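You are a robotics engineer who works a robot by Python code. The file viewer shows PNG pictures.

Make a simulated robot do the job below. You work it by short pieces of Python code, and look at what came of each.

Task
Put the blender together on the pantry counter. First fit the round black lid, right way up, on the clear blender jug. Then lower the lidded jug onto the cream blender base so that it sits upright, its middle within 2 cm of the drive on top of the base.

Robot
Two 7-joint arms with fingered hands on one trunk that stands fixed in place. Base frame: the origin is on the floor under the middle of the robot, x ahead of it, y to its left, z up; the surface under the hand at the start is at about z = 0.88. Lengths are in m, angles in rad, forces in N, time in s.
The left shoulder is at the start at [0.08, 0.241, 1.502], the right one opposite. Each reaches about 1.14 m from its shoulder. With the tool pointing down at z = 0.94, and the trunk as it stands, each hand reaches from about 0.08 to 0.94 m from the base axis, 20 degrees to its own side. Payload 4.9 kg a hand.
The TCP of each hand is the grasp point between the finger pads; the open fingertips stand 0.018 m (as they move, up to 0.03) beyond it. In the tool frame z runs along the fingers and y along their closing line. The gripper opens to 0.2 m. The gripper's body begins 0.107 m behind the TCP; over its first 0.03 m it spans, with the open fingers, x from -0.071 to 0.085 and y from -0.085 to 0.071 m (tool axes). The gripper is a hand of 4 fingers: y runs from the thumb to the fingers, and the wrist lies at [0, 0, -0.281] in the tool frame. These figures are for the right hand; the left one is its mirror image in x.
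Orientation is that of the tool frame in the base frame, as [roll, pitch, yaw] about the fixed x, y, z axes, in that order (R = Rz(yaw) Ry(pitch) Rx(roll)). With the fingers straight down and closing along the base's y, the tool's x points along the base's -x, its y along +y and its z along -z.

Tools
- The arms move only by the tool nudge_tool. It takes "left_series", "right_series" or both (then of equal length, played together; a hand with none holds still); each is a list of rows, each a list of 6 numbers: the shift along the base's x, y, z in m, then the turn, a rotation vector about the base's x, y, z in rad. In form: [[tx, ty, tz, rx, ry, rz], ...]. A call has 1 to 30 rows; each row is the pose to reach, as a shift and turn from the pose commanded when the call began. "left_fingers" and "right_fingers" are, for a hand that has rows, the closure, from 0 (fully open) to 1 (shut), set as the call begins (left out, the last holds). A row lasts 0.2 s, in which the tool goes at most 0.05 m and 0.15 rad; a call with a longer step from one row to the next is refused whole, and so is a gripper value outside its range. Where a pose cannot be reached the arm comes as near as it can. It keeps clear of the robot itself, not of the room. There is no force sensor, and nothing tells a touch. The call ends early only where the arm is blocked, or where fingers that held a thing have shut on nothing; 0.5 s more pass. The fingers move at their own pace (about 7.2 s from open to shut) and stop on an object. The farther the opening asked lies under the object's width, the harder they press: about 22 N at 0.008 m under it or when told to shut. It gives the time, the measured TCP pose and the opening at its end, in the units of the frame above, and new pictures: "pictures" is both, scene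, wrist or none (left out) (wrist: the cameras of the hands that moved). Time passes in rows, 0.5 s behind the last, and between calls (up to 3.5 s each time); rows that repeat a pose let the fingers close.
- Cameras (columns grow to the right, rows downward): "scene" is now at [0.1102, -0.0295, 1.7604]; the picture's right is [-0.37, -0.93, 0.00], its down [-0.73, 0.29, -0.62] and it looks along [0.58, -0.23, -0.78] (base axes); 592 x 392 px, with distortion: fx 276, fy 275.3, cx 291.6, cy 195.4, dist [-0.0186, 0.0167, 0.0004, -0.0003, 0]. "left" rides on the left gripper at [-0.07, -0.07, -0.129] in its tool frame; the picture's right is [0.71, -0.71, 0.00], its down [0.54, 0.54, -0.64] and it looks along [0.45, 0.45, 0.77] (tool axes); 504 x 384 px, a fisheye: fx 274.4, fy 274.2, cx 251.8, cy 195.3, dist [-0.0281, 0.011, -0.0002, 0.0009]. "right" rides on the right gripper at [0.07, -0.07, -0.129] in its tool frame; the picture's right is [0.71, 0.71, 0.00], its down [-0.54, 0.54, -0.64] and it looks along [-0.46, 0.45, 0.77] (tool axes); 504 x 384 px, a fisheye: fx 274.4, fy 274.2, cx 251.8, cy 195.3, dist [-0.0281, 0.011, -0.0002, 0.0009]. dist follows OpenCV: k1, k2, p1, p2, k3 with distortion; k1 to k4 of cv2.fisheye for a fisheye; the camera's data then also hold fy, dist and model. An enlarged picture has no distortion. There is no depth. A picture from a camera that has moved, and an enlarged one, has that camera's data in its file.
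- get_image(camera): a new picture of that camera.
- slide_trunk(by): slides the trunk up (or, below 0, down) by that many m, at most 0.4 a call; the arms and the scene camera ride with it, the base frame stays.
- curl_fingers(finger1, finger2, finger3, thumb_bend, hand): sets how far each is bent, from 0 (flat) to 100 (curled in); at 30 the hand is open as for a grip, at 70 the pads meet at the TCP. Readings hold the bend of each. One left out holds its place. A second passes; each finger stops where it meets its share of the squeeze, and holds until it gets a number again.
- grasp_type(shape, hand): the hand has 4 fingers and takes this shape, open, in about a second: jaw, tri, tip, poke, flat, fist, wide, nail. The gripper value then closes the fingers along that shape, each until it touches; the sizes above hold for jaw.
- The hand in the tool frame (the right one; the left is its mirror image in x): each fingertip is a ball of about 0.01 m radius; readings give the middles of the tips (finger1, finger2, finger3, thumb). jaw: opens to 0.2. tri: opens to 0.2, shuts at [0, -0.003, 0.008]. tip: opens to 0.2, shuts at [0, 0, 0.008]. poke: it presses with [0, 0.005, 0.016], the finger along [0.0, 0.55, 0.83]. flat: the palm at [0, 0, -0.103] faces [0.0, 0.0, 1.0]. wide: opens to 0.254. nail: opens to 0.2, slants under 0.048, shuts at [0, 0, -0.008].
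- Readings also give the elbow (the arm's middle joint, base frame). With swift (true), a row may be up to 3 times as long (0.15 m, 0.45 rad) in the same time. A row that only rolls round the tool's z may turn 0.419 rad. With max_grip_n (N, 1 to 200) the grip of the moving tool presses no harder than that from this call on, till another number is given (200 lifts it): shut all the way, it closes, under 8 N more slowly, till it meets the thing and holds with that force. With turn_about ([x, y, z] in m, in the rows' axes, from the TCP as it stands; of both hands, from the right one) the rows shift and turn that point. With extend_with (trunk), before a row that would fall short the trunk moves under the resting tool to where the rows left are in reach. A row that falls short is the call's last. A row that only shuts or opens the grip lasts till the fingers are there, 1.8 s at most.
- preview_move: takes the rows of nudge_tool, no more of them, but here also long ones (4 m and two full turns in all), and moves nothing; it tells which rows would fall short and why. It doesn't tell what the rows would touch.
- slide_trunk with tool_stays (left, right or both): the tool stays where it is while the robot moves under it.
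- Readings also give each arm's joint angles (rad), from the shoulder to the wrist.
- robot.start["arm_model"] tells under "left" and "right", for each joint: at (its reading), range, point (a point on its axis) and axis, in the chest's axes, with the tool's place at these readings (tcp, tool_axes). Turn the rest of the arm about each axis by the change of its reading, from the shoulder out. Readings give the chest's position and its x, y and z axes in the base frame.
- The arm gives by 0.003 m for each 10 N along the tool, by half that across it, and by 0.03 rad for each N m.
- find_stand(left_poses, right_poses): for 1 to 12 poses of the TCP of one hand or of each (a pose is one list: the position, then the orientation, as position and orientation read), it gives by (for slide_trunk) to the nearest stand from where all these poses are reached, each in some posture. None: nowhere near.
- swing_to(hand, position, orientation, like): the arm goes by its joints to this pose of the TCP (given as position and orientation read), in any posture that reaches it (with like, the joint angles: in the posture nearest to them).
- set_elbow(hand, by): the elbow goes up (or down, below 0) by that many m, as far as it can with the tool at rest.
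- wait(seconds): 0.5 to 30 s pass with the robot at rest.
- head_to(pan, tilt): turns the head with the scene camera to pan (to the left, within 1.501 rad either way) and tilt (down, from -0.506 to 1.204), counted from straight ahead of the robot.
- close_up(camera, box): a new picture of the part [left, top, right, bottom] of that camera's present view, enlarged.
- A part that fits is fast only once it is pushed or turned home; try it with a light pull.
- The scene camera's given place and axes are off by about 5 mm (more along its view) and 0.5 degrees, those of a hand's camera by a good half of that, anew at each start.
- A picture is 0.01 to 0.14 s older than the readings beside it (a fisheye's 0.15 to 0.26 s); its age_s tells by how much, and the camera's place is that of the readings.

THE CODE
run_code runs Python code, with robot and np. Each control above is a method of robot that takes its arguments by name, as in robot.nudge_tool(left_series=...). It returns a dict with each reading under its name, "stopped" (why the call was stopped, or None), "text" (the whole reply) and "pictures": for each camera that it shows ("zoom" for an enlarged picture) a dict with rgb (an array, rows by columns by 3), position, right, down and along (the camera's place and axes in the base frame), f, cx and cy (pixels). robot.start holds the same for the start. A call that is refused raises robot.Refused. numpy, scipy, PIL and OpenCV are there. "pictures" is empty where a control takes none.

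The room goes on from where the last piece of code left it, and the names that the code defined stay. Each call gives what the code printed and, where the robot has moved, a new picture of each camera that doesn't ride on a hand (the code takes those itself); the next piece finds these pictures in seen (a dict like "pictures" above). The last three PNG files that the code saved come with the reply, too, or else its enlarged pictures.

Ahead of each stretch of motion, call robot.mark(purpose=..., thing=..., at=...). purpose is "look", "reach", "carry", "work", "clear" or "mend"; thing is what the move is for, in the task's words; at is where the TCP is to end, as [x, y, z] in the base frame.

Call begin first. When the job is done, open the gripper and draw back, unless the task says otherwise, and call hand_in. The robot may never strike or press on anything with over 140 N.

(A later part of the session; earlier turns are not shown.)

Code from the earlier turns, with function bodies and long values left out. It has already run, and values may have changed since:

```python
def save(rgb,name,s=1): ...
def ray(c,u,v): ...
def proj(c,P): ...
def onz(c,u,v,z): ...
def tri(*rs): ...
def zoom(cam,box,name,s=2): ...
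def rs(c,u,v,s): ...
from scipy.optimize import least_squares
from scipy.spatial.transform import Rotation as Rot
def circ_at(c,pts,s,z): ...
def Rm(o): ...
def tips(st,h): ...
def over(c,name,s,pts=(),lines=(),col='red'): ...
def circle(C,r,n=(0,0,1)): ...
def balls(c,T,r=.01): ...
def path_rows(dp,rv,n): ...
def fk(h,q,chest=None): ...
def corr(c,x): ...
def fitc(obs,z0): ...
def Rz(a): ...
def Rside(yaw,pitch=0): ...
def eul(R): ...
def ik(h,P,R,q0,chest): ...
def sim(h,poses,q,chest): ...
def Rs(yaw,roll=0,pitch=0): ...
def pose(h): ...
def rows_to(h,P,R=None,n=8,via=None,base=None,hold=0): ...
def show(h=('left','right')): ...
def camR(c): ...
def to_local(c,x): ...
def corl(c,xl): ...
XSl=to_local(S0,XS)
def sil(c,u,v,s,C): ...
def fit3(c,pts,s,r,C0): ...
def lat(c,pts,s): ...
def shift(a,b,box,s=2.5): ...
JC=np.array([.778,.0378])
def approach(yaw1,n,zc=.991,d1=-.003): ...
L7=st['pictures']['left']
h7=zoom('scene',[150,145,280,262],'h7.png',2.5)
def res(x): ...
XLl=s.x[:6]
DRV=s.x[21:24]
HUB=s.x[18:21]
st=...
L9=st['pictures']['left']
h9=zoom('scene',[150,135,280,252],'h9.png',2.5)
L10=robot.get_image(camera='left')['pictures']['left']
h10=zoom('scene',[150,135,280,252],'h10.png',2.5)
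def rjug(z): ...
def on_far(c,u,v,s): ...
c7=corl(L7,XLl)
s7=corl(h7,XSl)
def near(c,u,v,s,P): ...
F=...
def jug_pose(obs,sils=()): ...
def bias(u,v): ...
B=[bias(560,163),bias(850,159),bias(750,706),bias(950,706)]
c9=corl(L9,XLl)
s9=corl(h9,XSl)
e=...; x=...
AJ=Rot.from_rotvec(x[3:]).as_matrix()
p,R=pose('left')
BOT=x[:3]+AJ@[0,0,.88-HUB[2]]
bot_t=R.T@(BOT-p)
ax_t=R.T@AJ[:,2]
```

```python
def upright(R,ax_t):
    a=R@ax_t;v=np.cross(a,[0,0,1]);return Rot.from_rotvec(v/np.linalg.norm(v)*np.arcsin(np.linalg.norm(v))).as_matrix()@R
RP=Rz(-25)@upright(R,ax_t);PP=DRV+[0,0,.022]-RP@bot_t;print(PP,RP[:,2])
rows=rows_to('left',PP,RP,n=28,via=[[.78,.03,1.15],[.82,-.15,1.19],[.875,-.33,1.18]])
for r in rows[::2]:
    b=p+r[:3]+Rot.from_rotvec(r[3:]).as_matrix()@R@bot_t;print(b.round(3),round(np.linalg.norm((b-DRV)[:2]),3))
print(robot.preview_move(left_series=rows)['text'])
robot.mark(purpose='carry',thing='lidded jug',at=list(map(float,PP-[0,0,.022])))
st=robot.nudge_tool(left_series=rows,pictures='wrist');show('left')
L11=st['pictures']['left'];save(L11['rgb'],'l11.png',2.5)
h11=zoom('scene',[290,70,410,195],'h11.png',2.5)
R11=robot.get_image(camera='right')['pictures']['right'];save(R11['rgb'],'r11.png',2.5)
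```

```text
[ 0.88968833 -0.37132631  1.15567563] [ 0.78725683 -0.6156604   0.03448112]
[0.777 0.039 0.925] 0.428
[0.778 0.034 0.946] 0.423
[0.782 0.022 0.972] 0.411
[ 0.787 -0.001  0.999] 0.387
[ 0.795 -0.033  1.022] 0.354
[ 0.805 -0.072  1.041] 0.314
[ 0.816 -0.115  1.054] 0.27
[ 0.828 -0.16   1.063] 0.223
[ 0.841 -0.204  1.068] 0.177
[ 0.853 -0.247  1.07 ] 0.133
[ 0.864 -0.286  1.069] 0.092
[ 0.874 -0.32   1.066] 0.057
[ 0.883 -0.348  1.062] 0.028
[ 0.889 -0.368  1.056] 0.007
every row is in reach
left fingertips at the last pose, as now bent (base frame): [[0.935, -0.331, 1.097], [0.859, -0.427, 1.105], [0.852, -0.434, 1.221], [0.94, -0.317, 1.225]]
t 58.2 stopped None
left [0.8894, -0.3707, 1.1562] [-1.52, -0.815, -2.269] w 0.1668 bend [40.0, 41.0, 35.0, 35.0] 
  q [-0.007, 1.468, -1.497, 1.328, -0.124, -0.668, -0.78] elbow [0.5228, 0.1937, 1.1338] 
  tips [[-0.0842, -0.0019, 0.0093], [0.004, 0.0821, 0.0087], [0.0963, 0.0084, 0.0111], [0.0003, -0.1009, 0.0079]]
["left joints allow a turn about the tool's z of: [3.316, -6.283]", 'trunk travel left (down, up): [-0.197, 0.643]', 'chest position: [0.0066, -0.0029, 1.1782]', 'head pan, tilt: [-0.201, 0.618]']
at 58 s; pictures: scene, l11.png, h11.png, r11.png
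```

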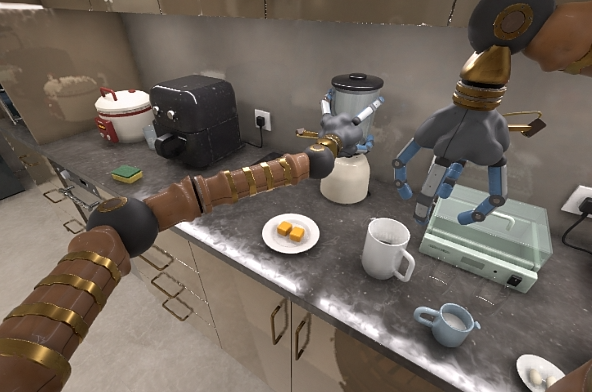

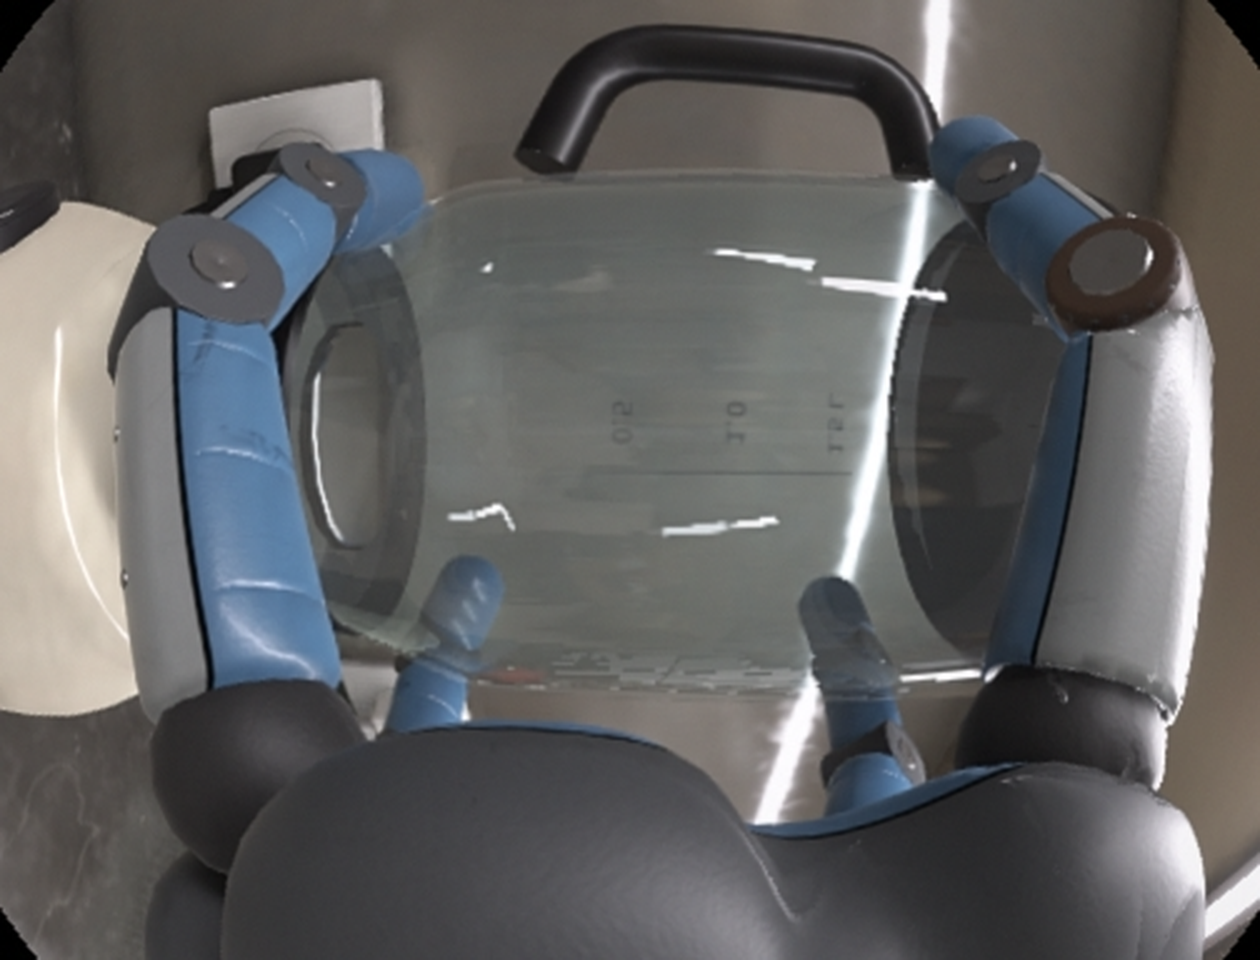

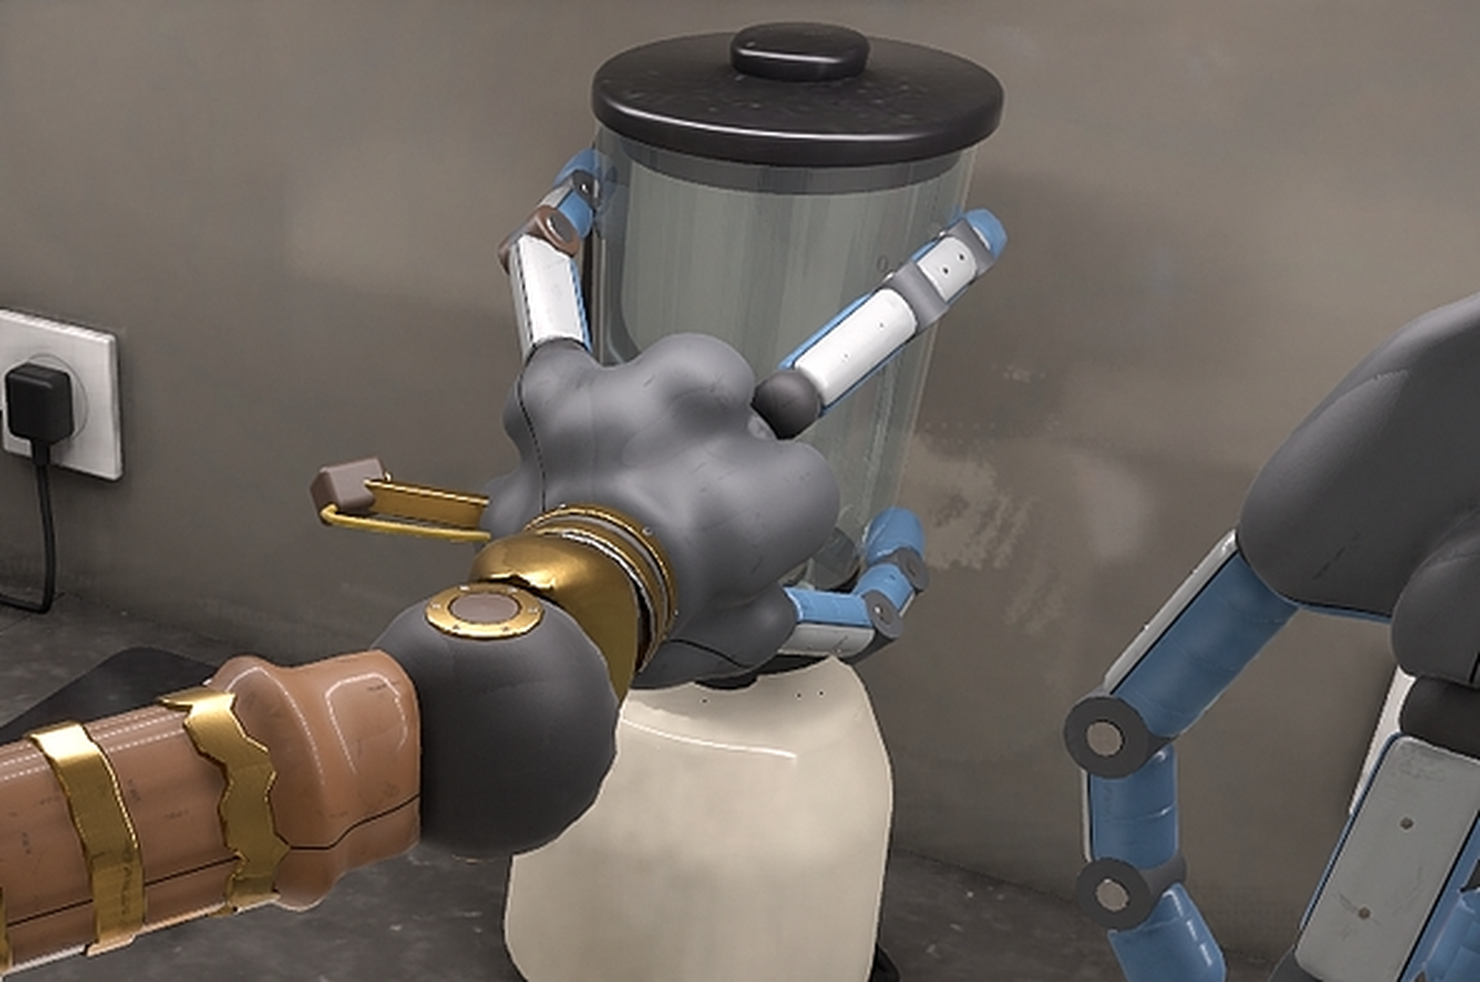

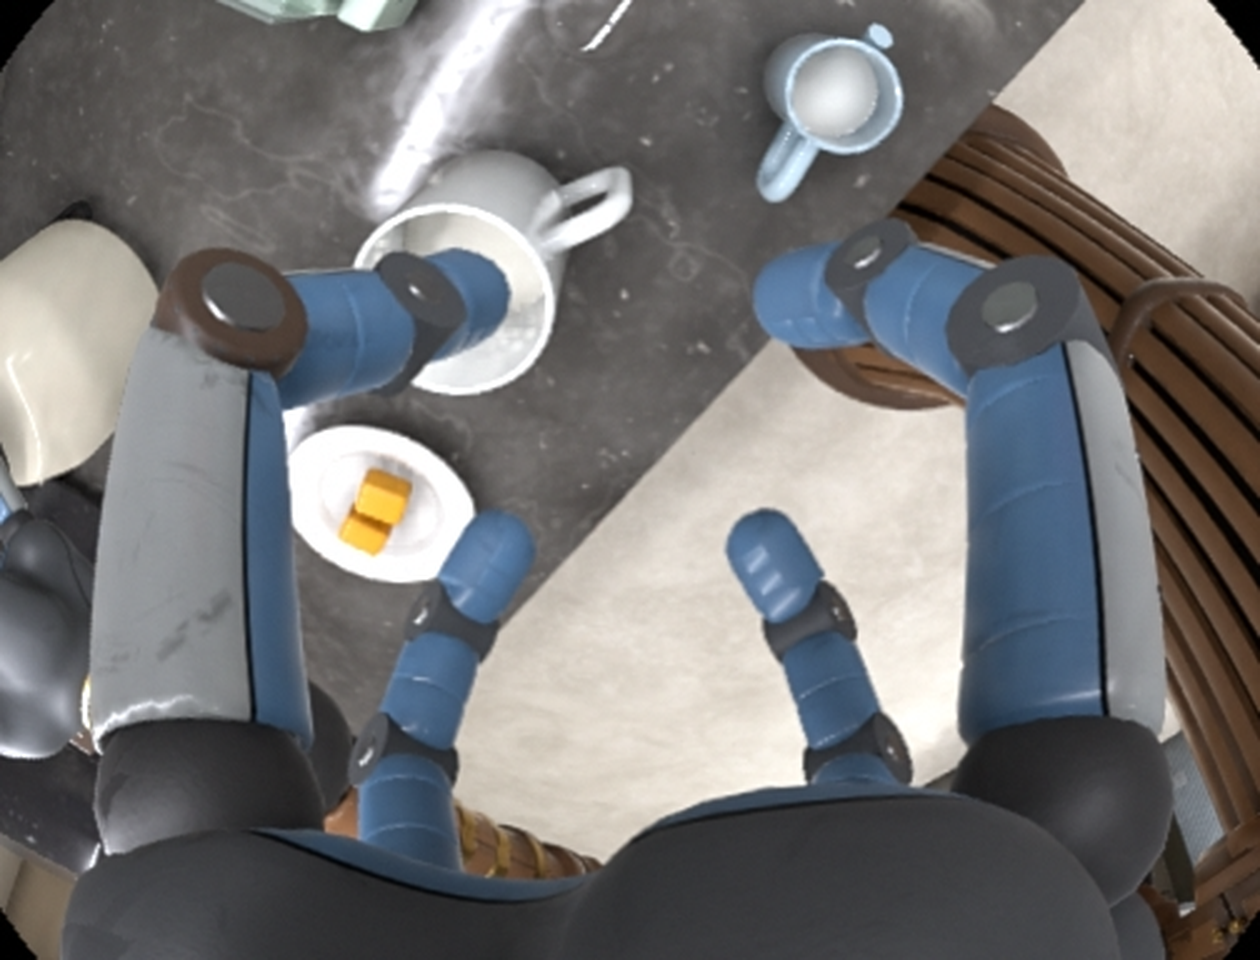

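```python
c11=corl(L11,XLl);s11=corl(h11,XSl)
for u,v in [(75,202),(110,209),(150,222),(60,715),(20,710),(130,700)]: print(u,v,sil(c11,u,v,2.5,DRV[:2]))
print('drive in scene',(proj(s11,DRV)*2.5).round(),'base sides',sil(s11,504,925,2.5,DRV[:2]),sil(s11,876,960,2.5,DRV[:2]),'knob',sil(s11,801,41,2.5,DRV[:2]))
x,e=jug_pose([(c11,852,474,2.5,'l1'),(c11,736,421,2.5,'m10'),(c11,622,421,2.5,'m05'),(s11,801,41,2.5,'knob')],[(c11,600,172,2.5,B[0]),(c11,860,174,2.5,B[1]),(c11,750,698,2.5,B[2]),(c11,950,700,2.5,B[3]),(s11,975,160,2.5,0),(s11,903,480,2.5,0),(s11,596,135,2.5,0)])
AJ=Rot.from_rotvec(x[3:]).as_matrix();BOT=x[:3]+AJ@[0,0,.88-HUB[2]];print(x.round(4),e,'axis',AJ[:,2].round(4),'bottom',BOT.round(4),'to drive',(DRV-BOT).round(4))
sc11=zoom('scene',[322,135,382,178],'sc11.png',2.5)
over(corl(sc11,XSl),'sc11.png',2.5,lines=[circle(BOT,.0505,AJ[:,2]),circle(DRV,.014)])
over(c11,'l11.png',2.5,lines=[circle(BOT+AJ[:,2]*.034,.0505,AJ[:,2]),circle(DRV-[0,0,.002],.058),circle(DRV-[0,0,.042],.075)])
```

```text
75 202 (0.0729, 1.0047)
110 209 (0.0684, 1.0161)
150 222 (0.0624, 1.028)
60 715 (-0.0806, 0.999)
20 710 (-0.082, 0.9817)
130 700 (-0.0726, 1.0224)
drive in scene [[720. 671.]] base sides (0.0843, 0.8919) (-0.0864, 0.8991) knob (0.002, 1.2843)
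[ 0.8919 -0.3754  1.0867 -0.029  -0.0209 -0.5104] [ 0.1  0.   0.   0.3  0.1 -0.  -0.2 -0.1  0.  -0.1 -0.  -0.2 -0.8 -1.
 -0.8 -0.2  0.6 -0.7  1.4] axis [-0.0127  0.033   0.9994] bottom [ 0.8924 -0.3766  1.0523] to drive [-0.0011  0.0026 -0.0217]
at 58 s; pictures: sc11.png, l11.png
```

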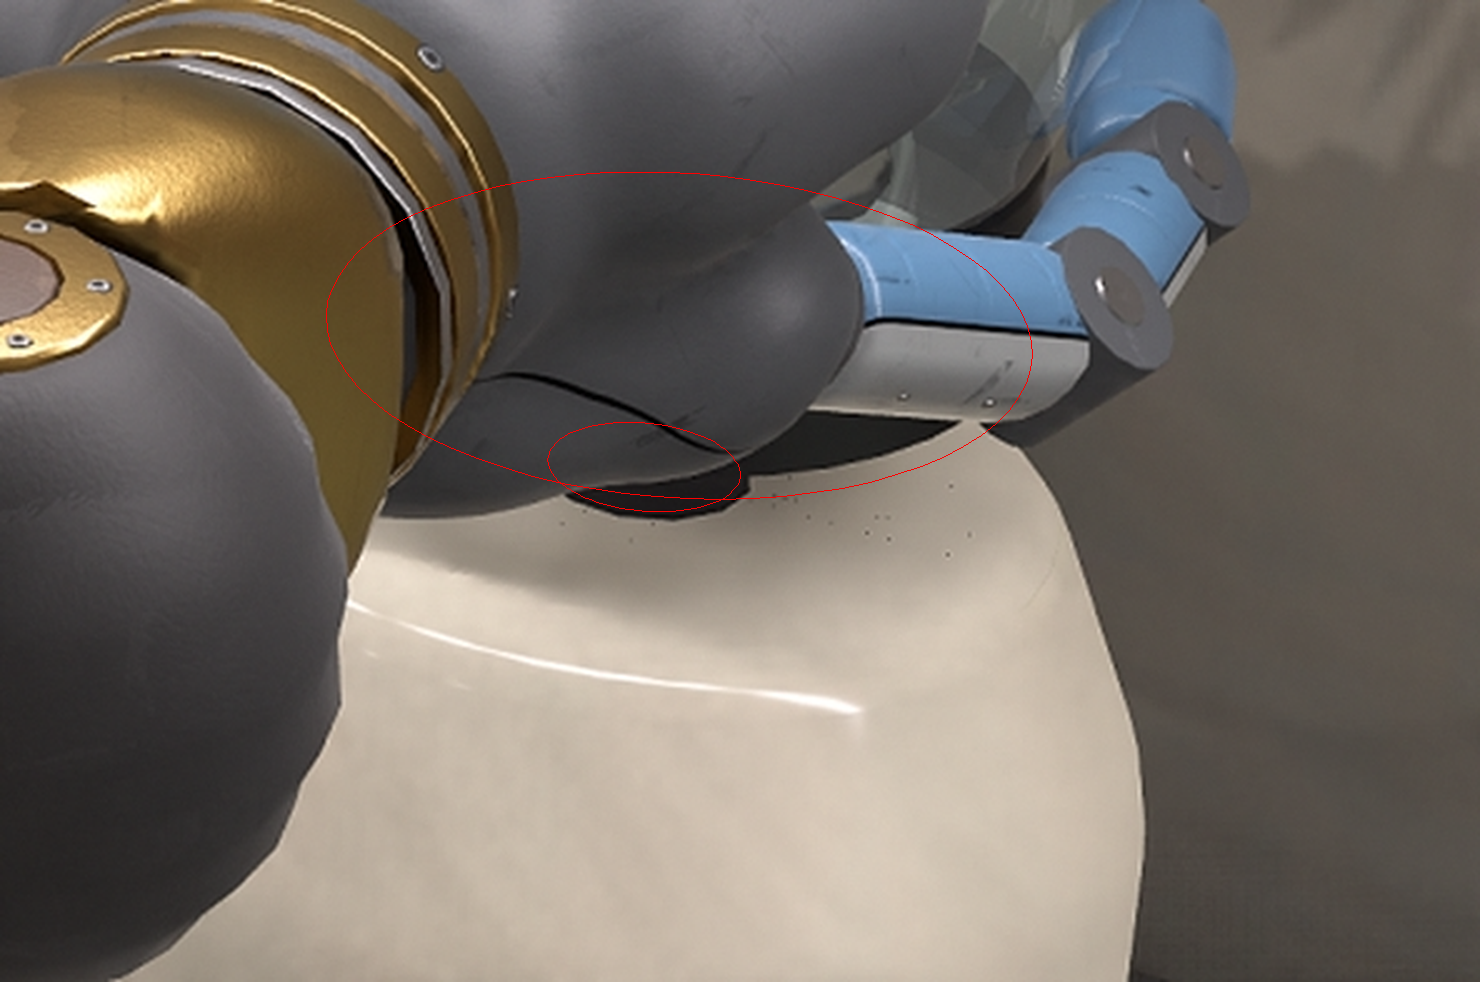

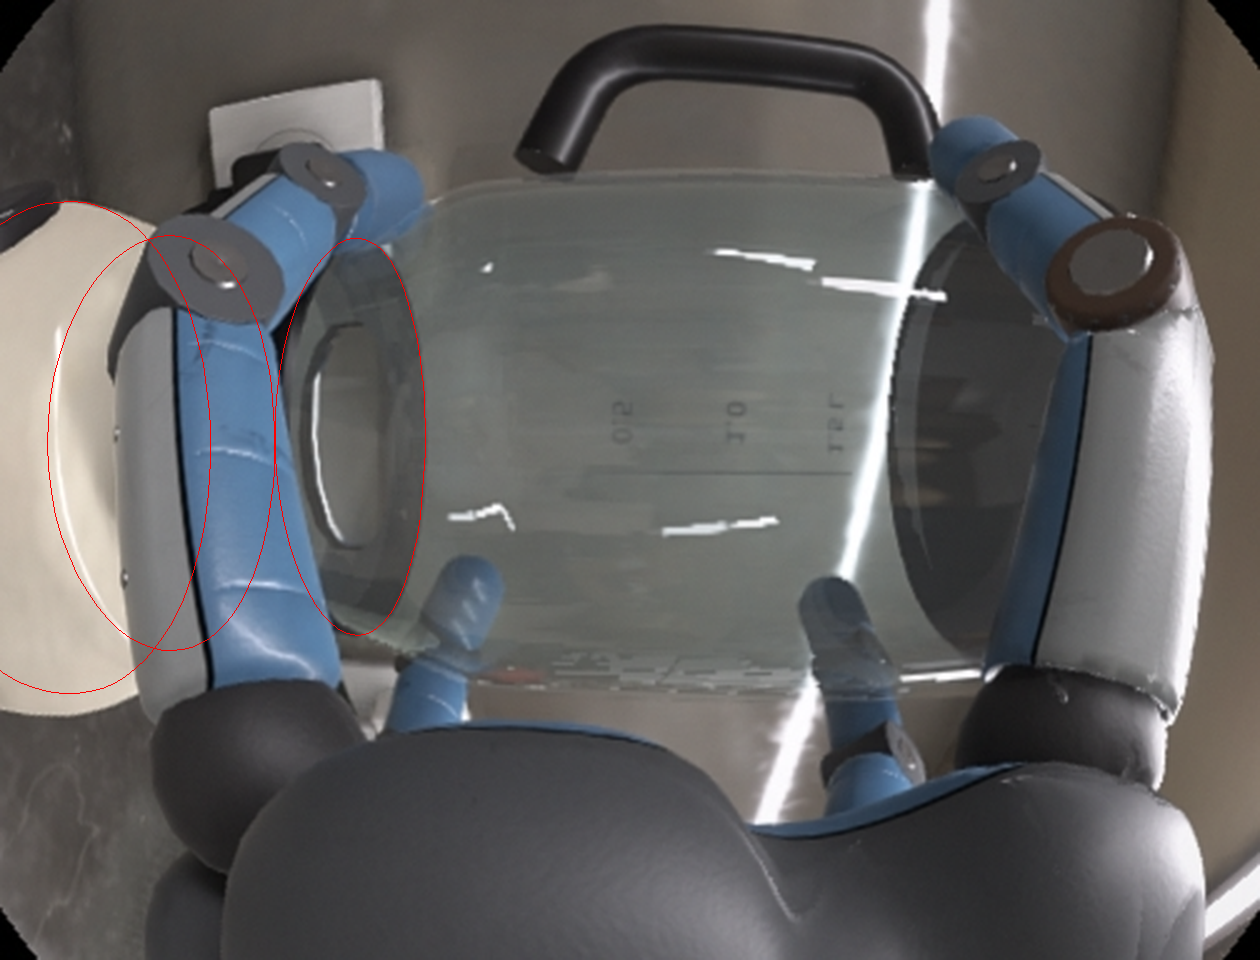

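```python
DRV2=np.array([.8887,-.3748,1.0306])
p,R=pose('left');bot_t=R.T@(BOT-p);a=AJ[:,2]*[.7,.7,1];ax_t=R.T@(a/np.linalg.norm(a))
R2_=upright(R,ax_t);P2=DRV2+[0,0,-.004]-R2_@bot_t;d=P2-p;rv=Rot.from_matrix(R2_@R.T).as_rotvec();print(d,rv)
rows=[[float(d[0]*k),float(d[1]*k),float(d[2]*s),*map(float,rv*k)] for k,s in zip((.3,.65,.9,1,1,1,1,1),(.12,.3,.48,.64,.77,.87,.95,1))]
robot.mark(purpose='carry',thing='lidded jug',at=list(map(float,P2)))
st=robot.nudge_tool(left_series=rows,pictures='wrist');show('left');print(P2)
L12=robot.get_image(camera='left')['pictures']['left'];save(L12['rgb'],'l12.png',2.5)
print('handle',shift(L11,L12,[500,15,720,180]),'hub',shift(L11,L12,[305,320,430,560]))
h12=zoom('scene',[290,70,410,195],'h12.png',2.5)
k=shift(h11,h12,[720,15,880,90]);print('knob',k,sil(s11,801+2.5*k[0],41+2.5*k[1],2.5,DRV2[:2]),'before',sil(s11,801,41,2.5,DRV2[:2]))
sc12=zoom('scene',[322,135,382,178],'sc12.png',2.5)
over(corl(sc12,XSl),'sc12.png',2.5,lines=[circle(DRV2,.0505)])
```

```text
[-0.00275091 -0.00061807 -0.02557823] [2.30825840e-02 8.92047968e-03 6.64141613e-19]
t 60.3 stopped None
left [0.8867, -0.3728, 1.1328] [-1.548, -0.808, -2.249] w 0.1669 bend [40.0, 41.0, 35.0, 35.0] 
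  q [-0.01, 1.454, -1.522, 1.33, -0.134, -0.674, -0.768] elbow [0.5245, 0.1946, 1.1286] 
  tips [[-0.0842, -0.0019, 0.0093], [0.004, 0.0821, 0.0087], [0.0963, 0.0084, 0.0111], [-0.0001, -0.1017, 0.009]]
["left joints allow a turn about the tool's z of: [3.316, -6.283]", 'trunk travel left (down, up): [-0.197, 0.643]', 'chest position: [0.0066, -0.0031, 1.1782]', 'head pan, tilt: [-0.201, 0.618]']
[ 0.88664909 -0.37131807  1.13062177]
handle (0.0, 0.0, 0.996) hub (0.0, -0.25, 0.983)
knob (2.5, 28.25, 0.97) (-0.0017, 1.2609) before (0.0039, 1.2847)
at 60 s; pictures: scene, l12.png, h12.png, sc12.png
```

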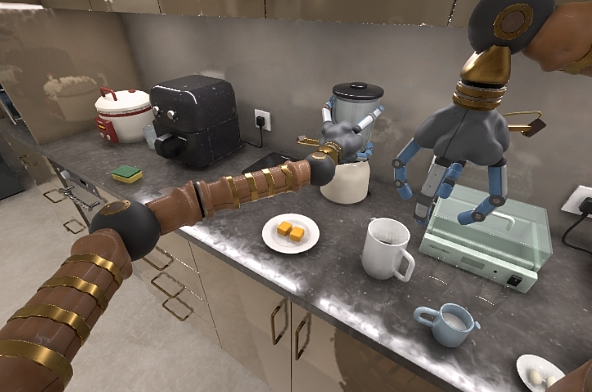

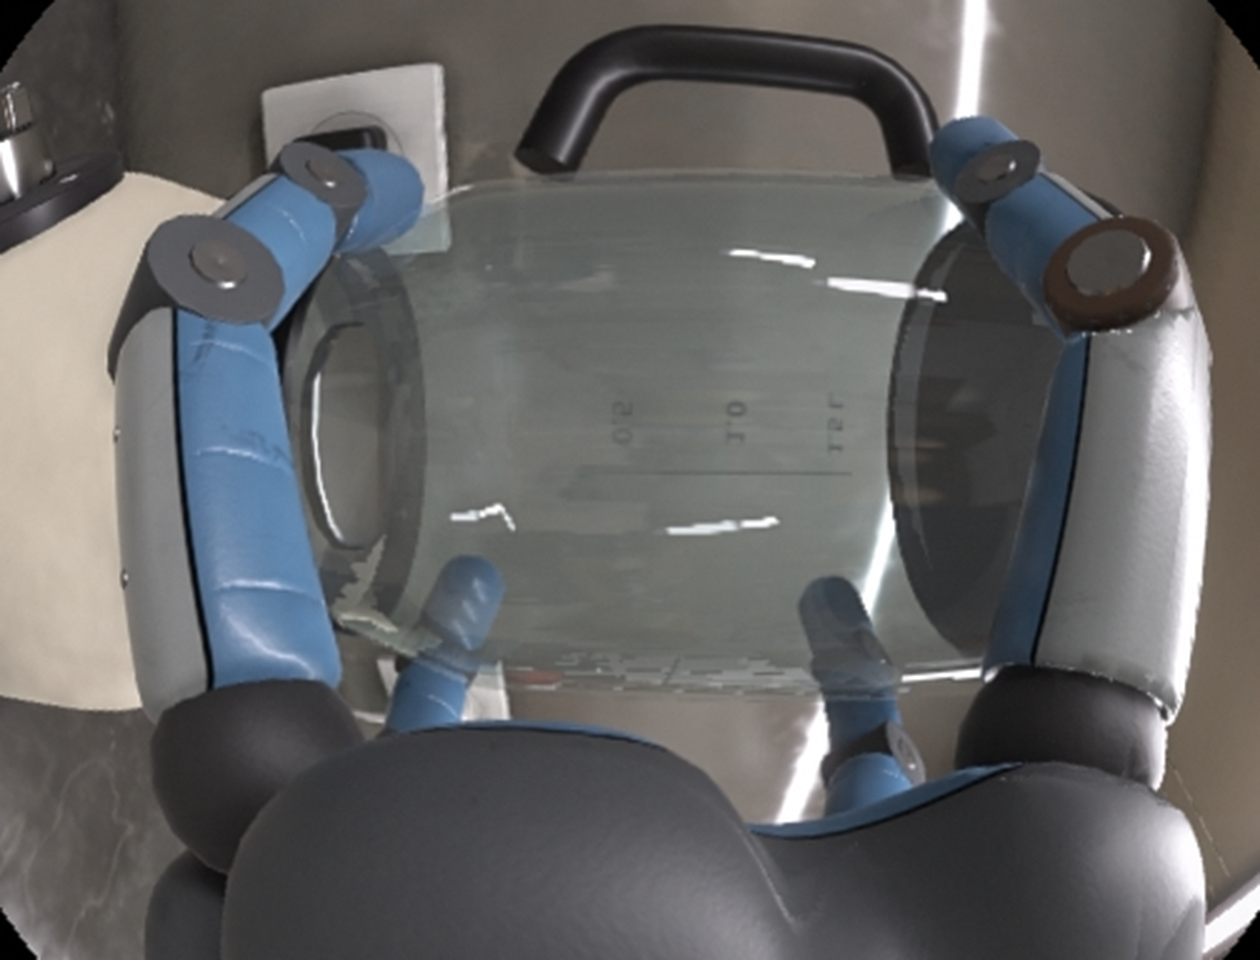

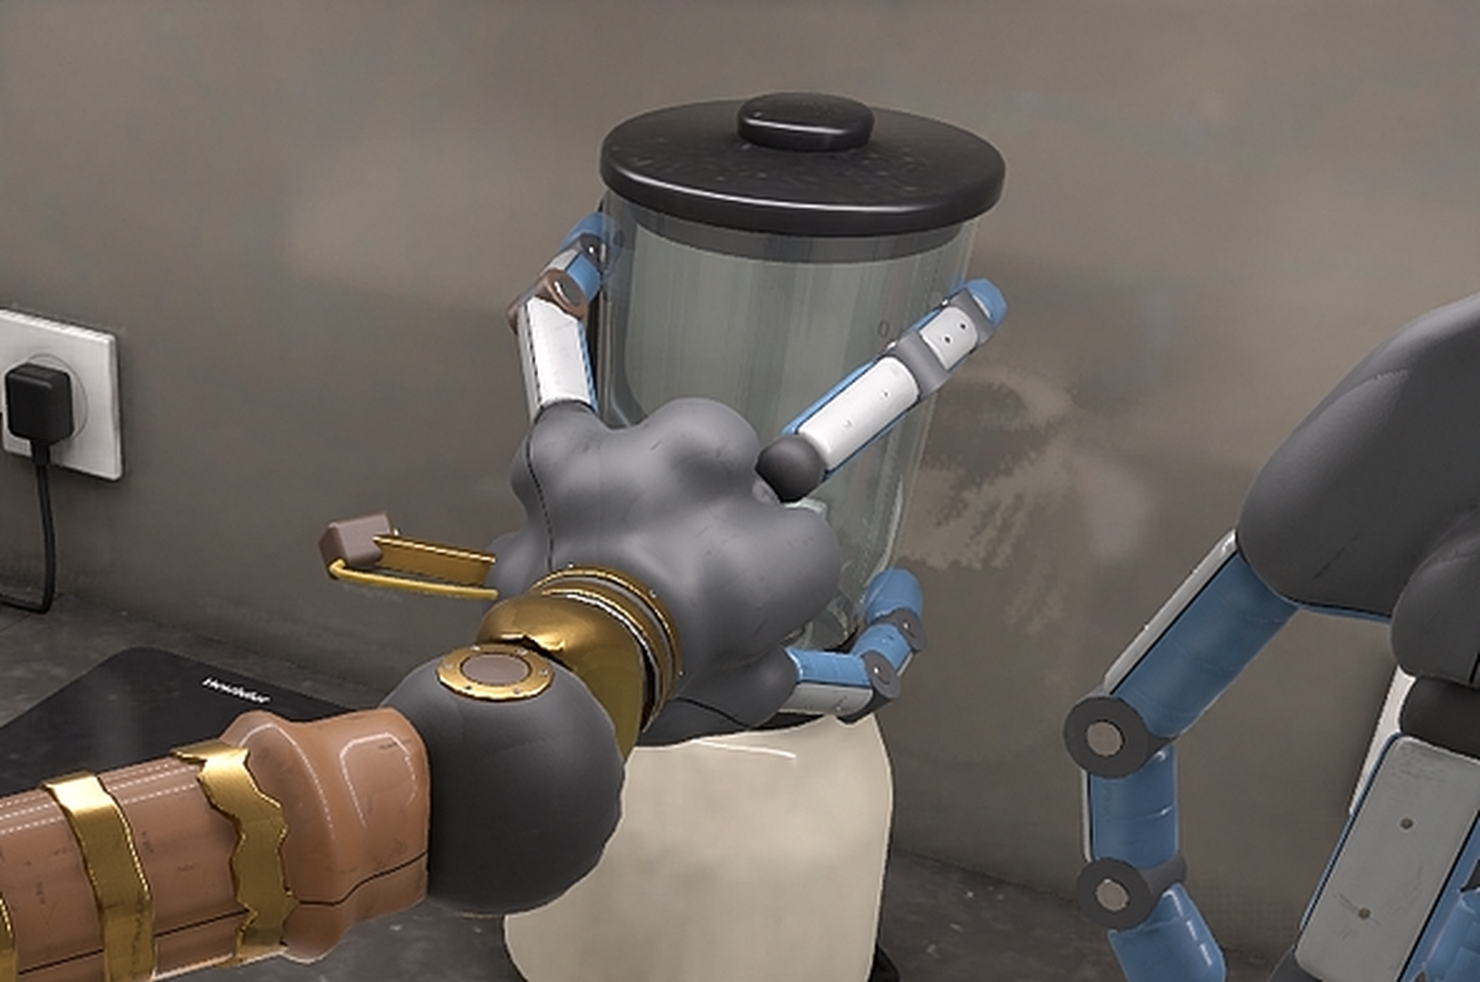

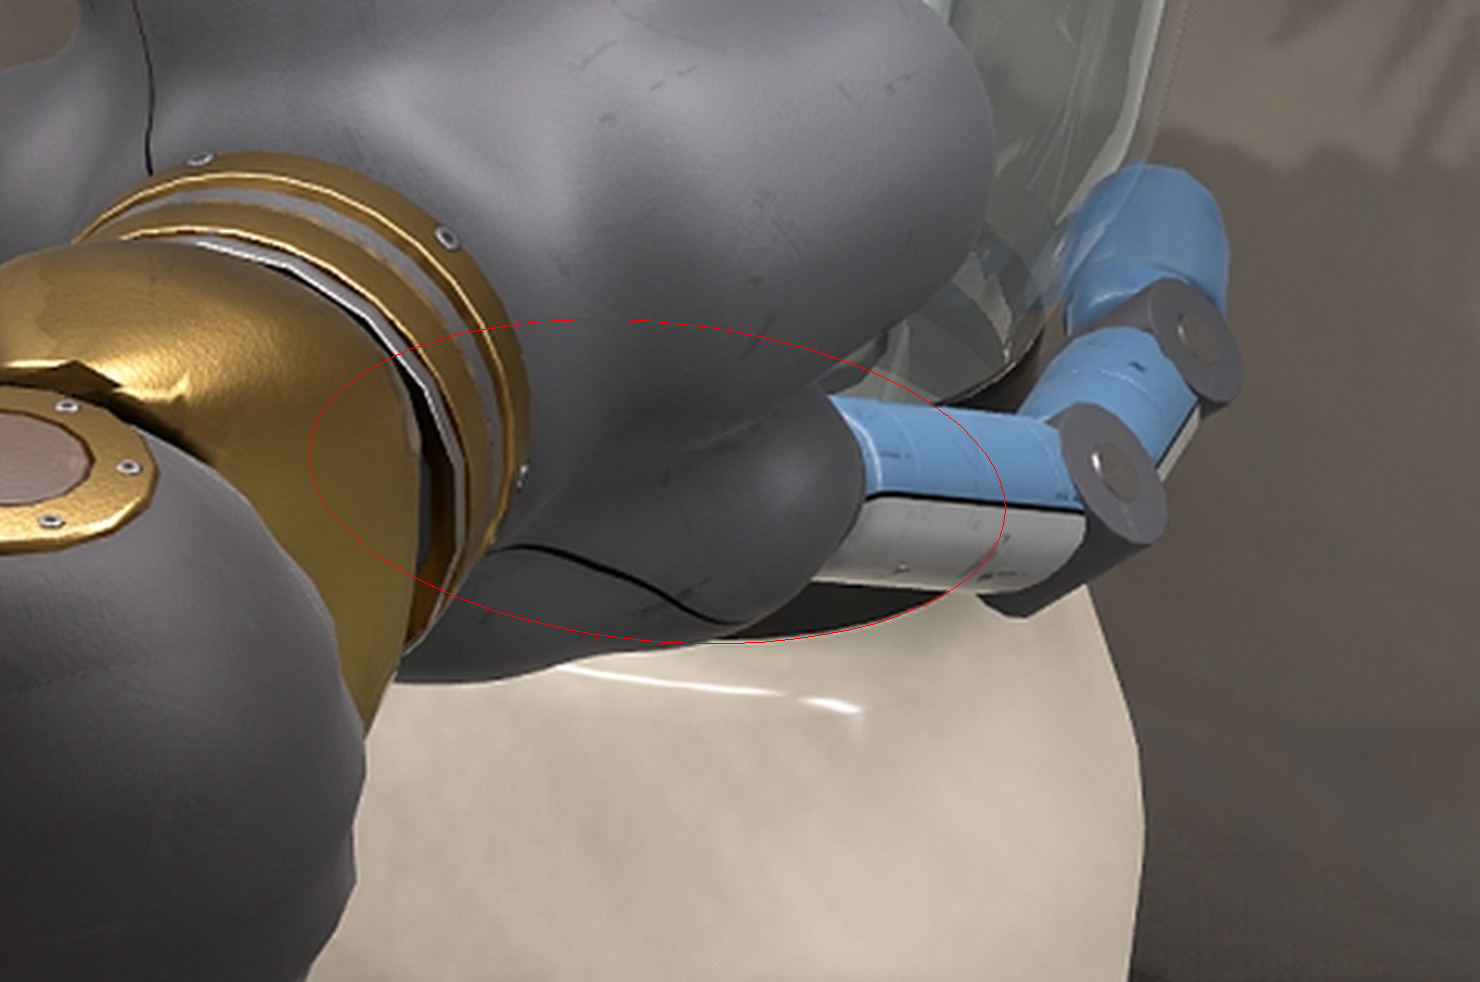

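```python
robot.mark(purpose='clear',thing='lidded jug',at=[.72,-.24,1.14])
st=robot.nudge_tool(left_series=[[0]*6]*8,left_fingers=.06,pictures='wrist');show('left');print(tips(st,'left').round(3))
L13=robot.get_image(camera='left')['pictures']['left'];save(L13['rgb'],'l13.png',2.5)
h13=zoom('scene',[290,70,410,195],'h13.png',2.5)
k=shift(h11,h13,[720,15,880,90]);print('knob',k,sil(s11,801+2.5*k[0],41+2.5*k[1],2.5,DRV2[:2]))
```

```text
t 63.5 stopped None
left [0.8862, -0.3726, 1.1333] [-1.55, -0.808, -2.248] w 0.2376 bend [17.0, 17.0, 17.0, 0.0] 
  q [-0.012, 1.456, -1.524, 1.328, -0.131, -0.674, -0.77] elbow [0.5228, 0.1945, 1.1272] 
  tips [[-0.1295, 0.0003, -0.0051], [-0.0008, 0.1296, -0.0046], [0.1288, -0.0003, -0.0052], [-0.0003, -0.1286, -0.0053]]
["left joints allow a turn about the tool's z of: [3.316, -6.283]", 'trunk travel left (down, up): [-0.197, 0.643]', 'chest position: [0.0053, -0.0031, 1.1786]', 'head pan, tilt: [-0.201, 0.618]']
[[ 0.938 -0.3    1.039]
 [ 0.826 -0.444  1.043]
 [ 0.826 -0.439  1.227]
 [ 0.938 -0.295  1.222]]
knob (2.25, 29.5, 0.964) (-0.0017, 1.2598)
at 64 s; pictures: scene, l13.png, h13.png
```

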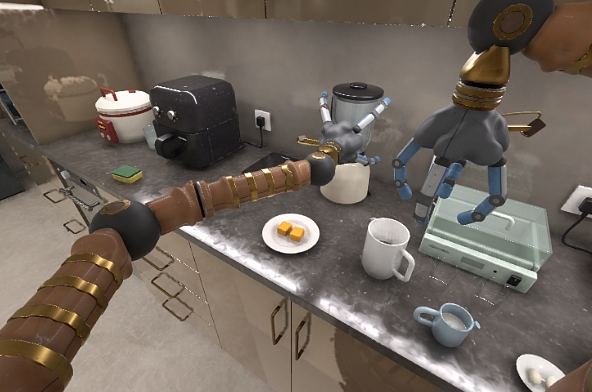

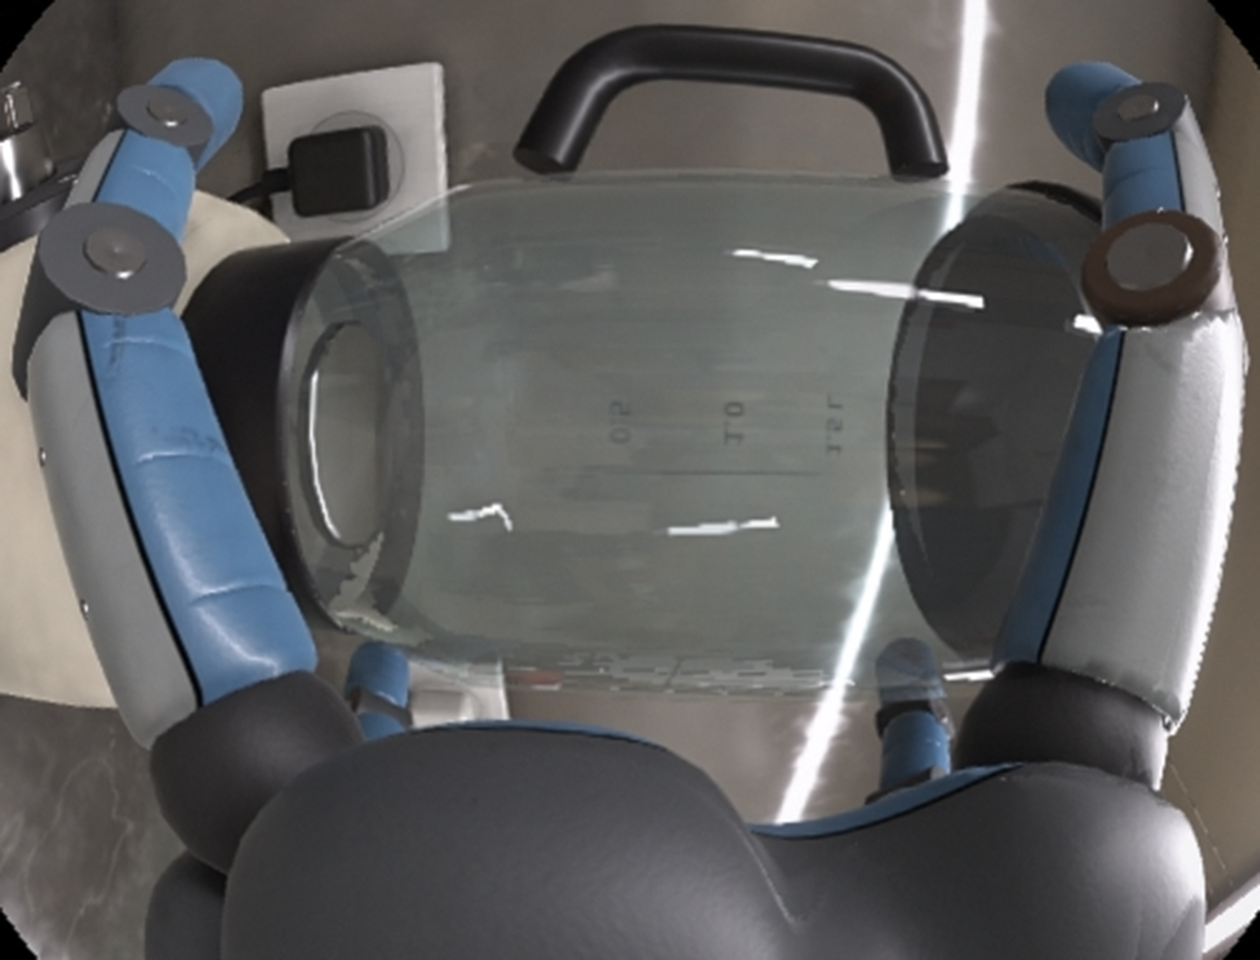

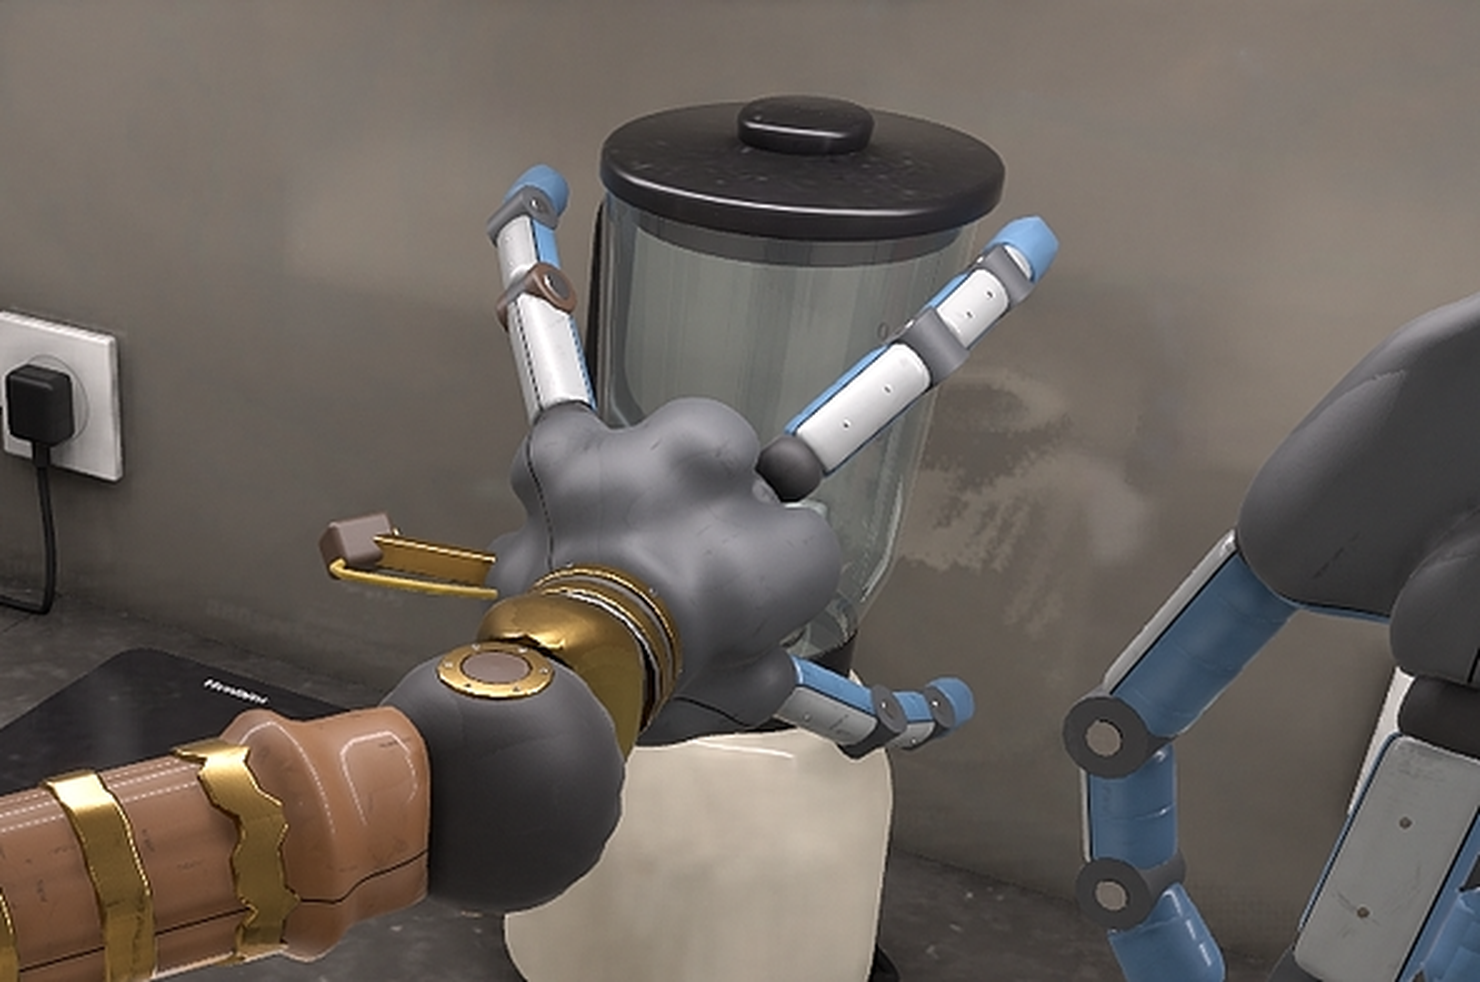

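```python
p,R=pose('left');a=R[:,2]*[1,1,0];a/=np.linalg.norm(a)
E=np.array([.715,-.14,1.14])
rows=rows_to('left',E,None,n=15,via=[p-.12*a,p-.2*a])
T=tips(st,'left')
cl=[np.linalg.norm((T+r[:3]-DRV2)[:,:2],axis=1).min() for r in rows];print(np.round(cl,3));assert min(cl)>.087
robot.mark(purpose='clear',thing='lidded jug',at=list(map(float,E)))
st=robot.nudge_tool(left_series=rows,pictures='wrist');show()
L14=robot.get_image(camera='left')['pictures']['left'];save(L14['rgb'],'l14.png',2.5)
h14=zoom('scene',[295,76,405,210],'h14.png',2.5)
S14=robot.get_image(camera='scene')['pictures']['scene'];save(S14['rgb'],'s14.png',2.5)
```

```text
[0.091 0.095 0.102 0.113 0.129 0.147 0.167 0.187 0.207 0.226 0.243 0.257
 0.269 0.279 0.285]
t 67.6 stopped None
left [0.7159, -0.1383, 1.1374] [-1.55, -0.808, -2.248] w 0.2376 bend [17.0, 17.0, 17.0, 0.0] 
  q [0.583, 1.426, -1.593, 2.211, -0.105, -0.963, -0.836] elbow [0.4745, 0.4504, 1.112] 
  tips [[-0.1295, 0.0003, -0.0051], [-0.0008, 0.1296, -0.0046], [0.1288, -0.0003, -0.0052], [-0.0003, -0.1286, -0.0053]]
right [0.4578, -0.3609, 1.1598] [3.141, 0.007, -2.531] w 0.0835 bend [53.0, 53.0, 53.0, 54.0] 
  q [1.408, 1.854, -1.038, 2.182, -1.025, 1.803, 1.878] elbow [0.1801, -0.6533, 1.3247] 
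  tips [[0.0511, -0.0009, 0.0086], [0.0001, 0.0529, 0.0072], [-0.0516, 0.0006, 0.0087], [0.0001, -0.0512, 0.0084]]
["left joints allow a turn about the tool's z of: [3.142, -6.283]", 'trunk travel left (down, up): [-0.197, 0.643]', 'chest position: [0.0044, -0.0017, 1.1783]', 'head pan, tilt: [-0.201, 0.618]']
at 68 s; pictures: scene, l14.png, h14.png, s14.png
```

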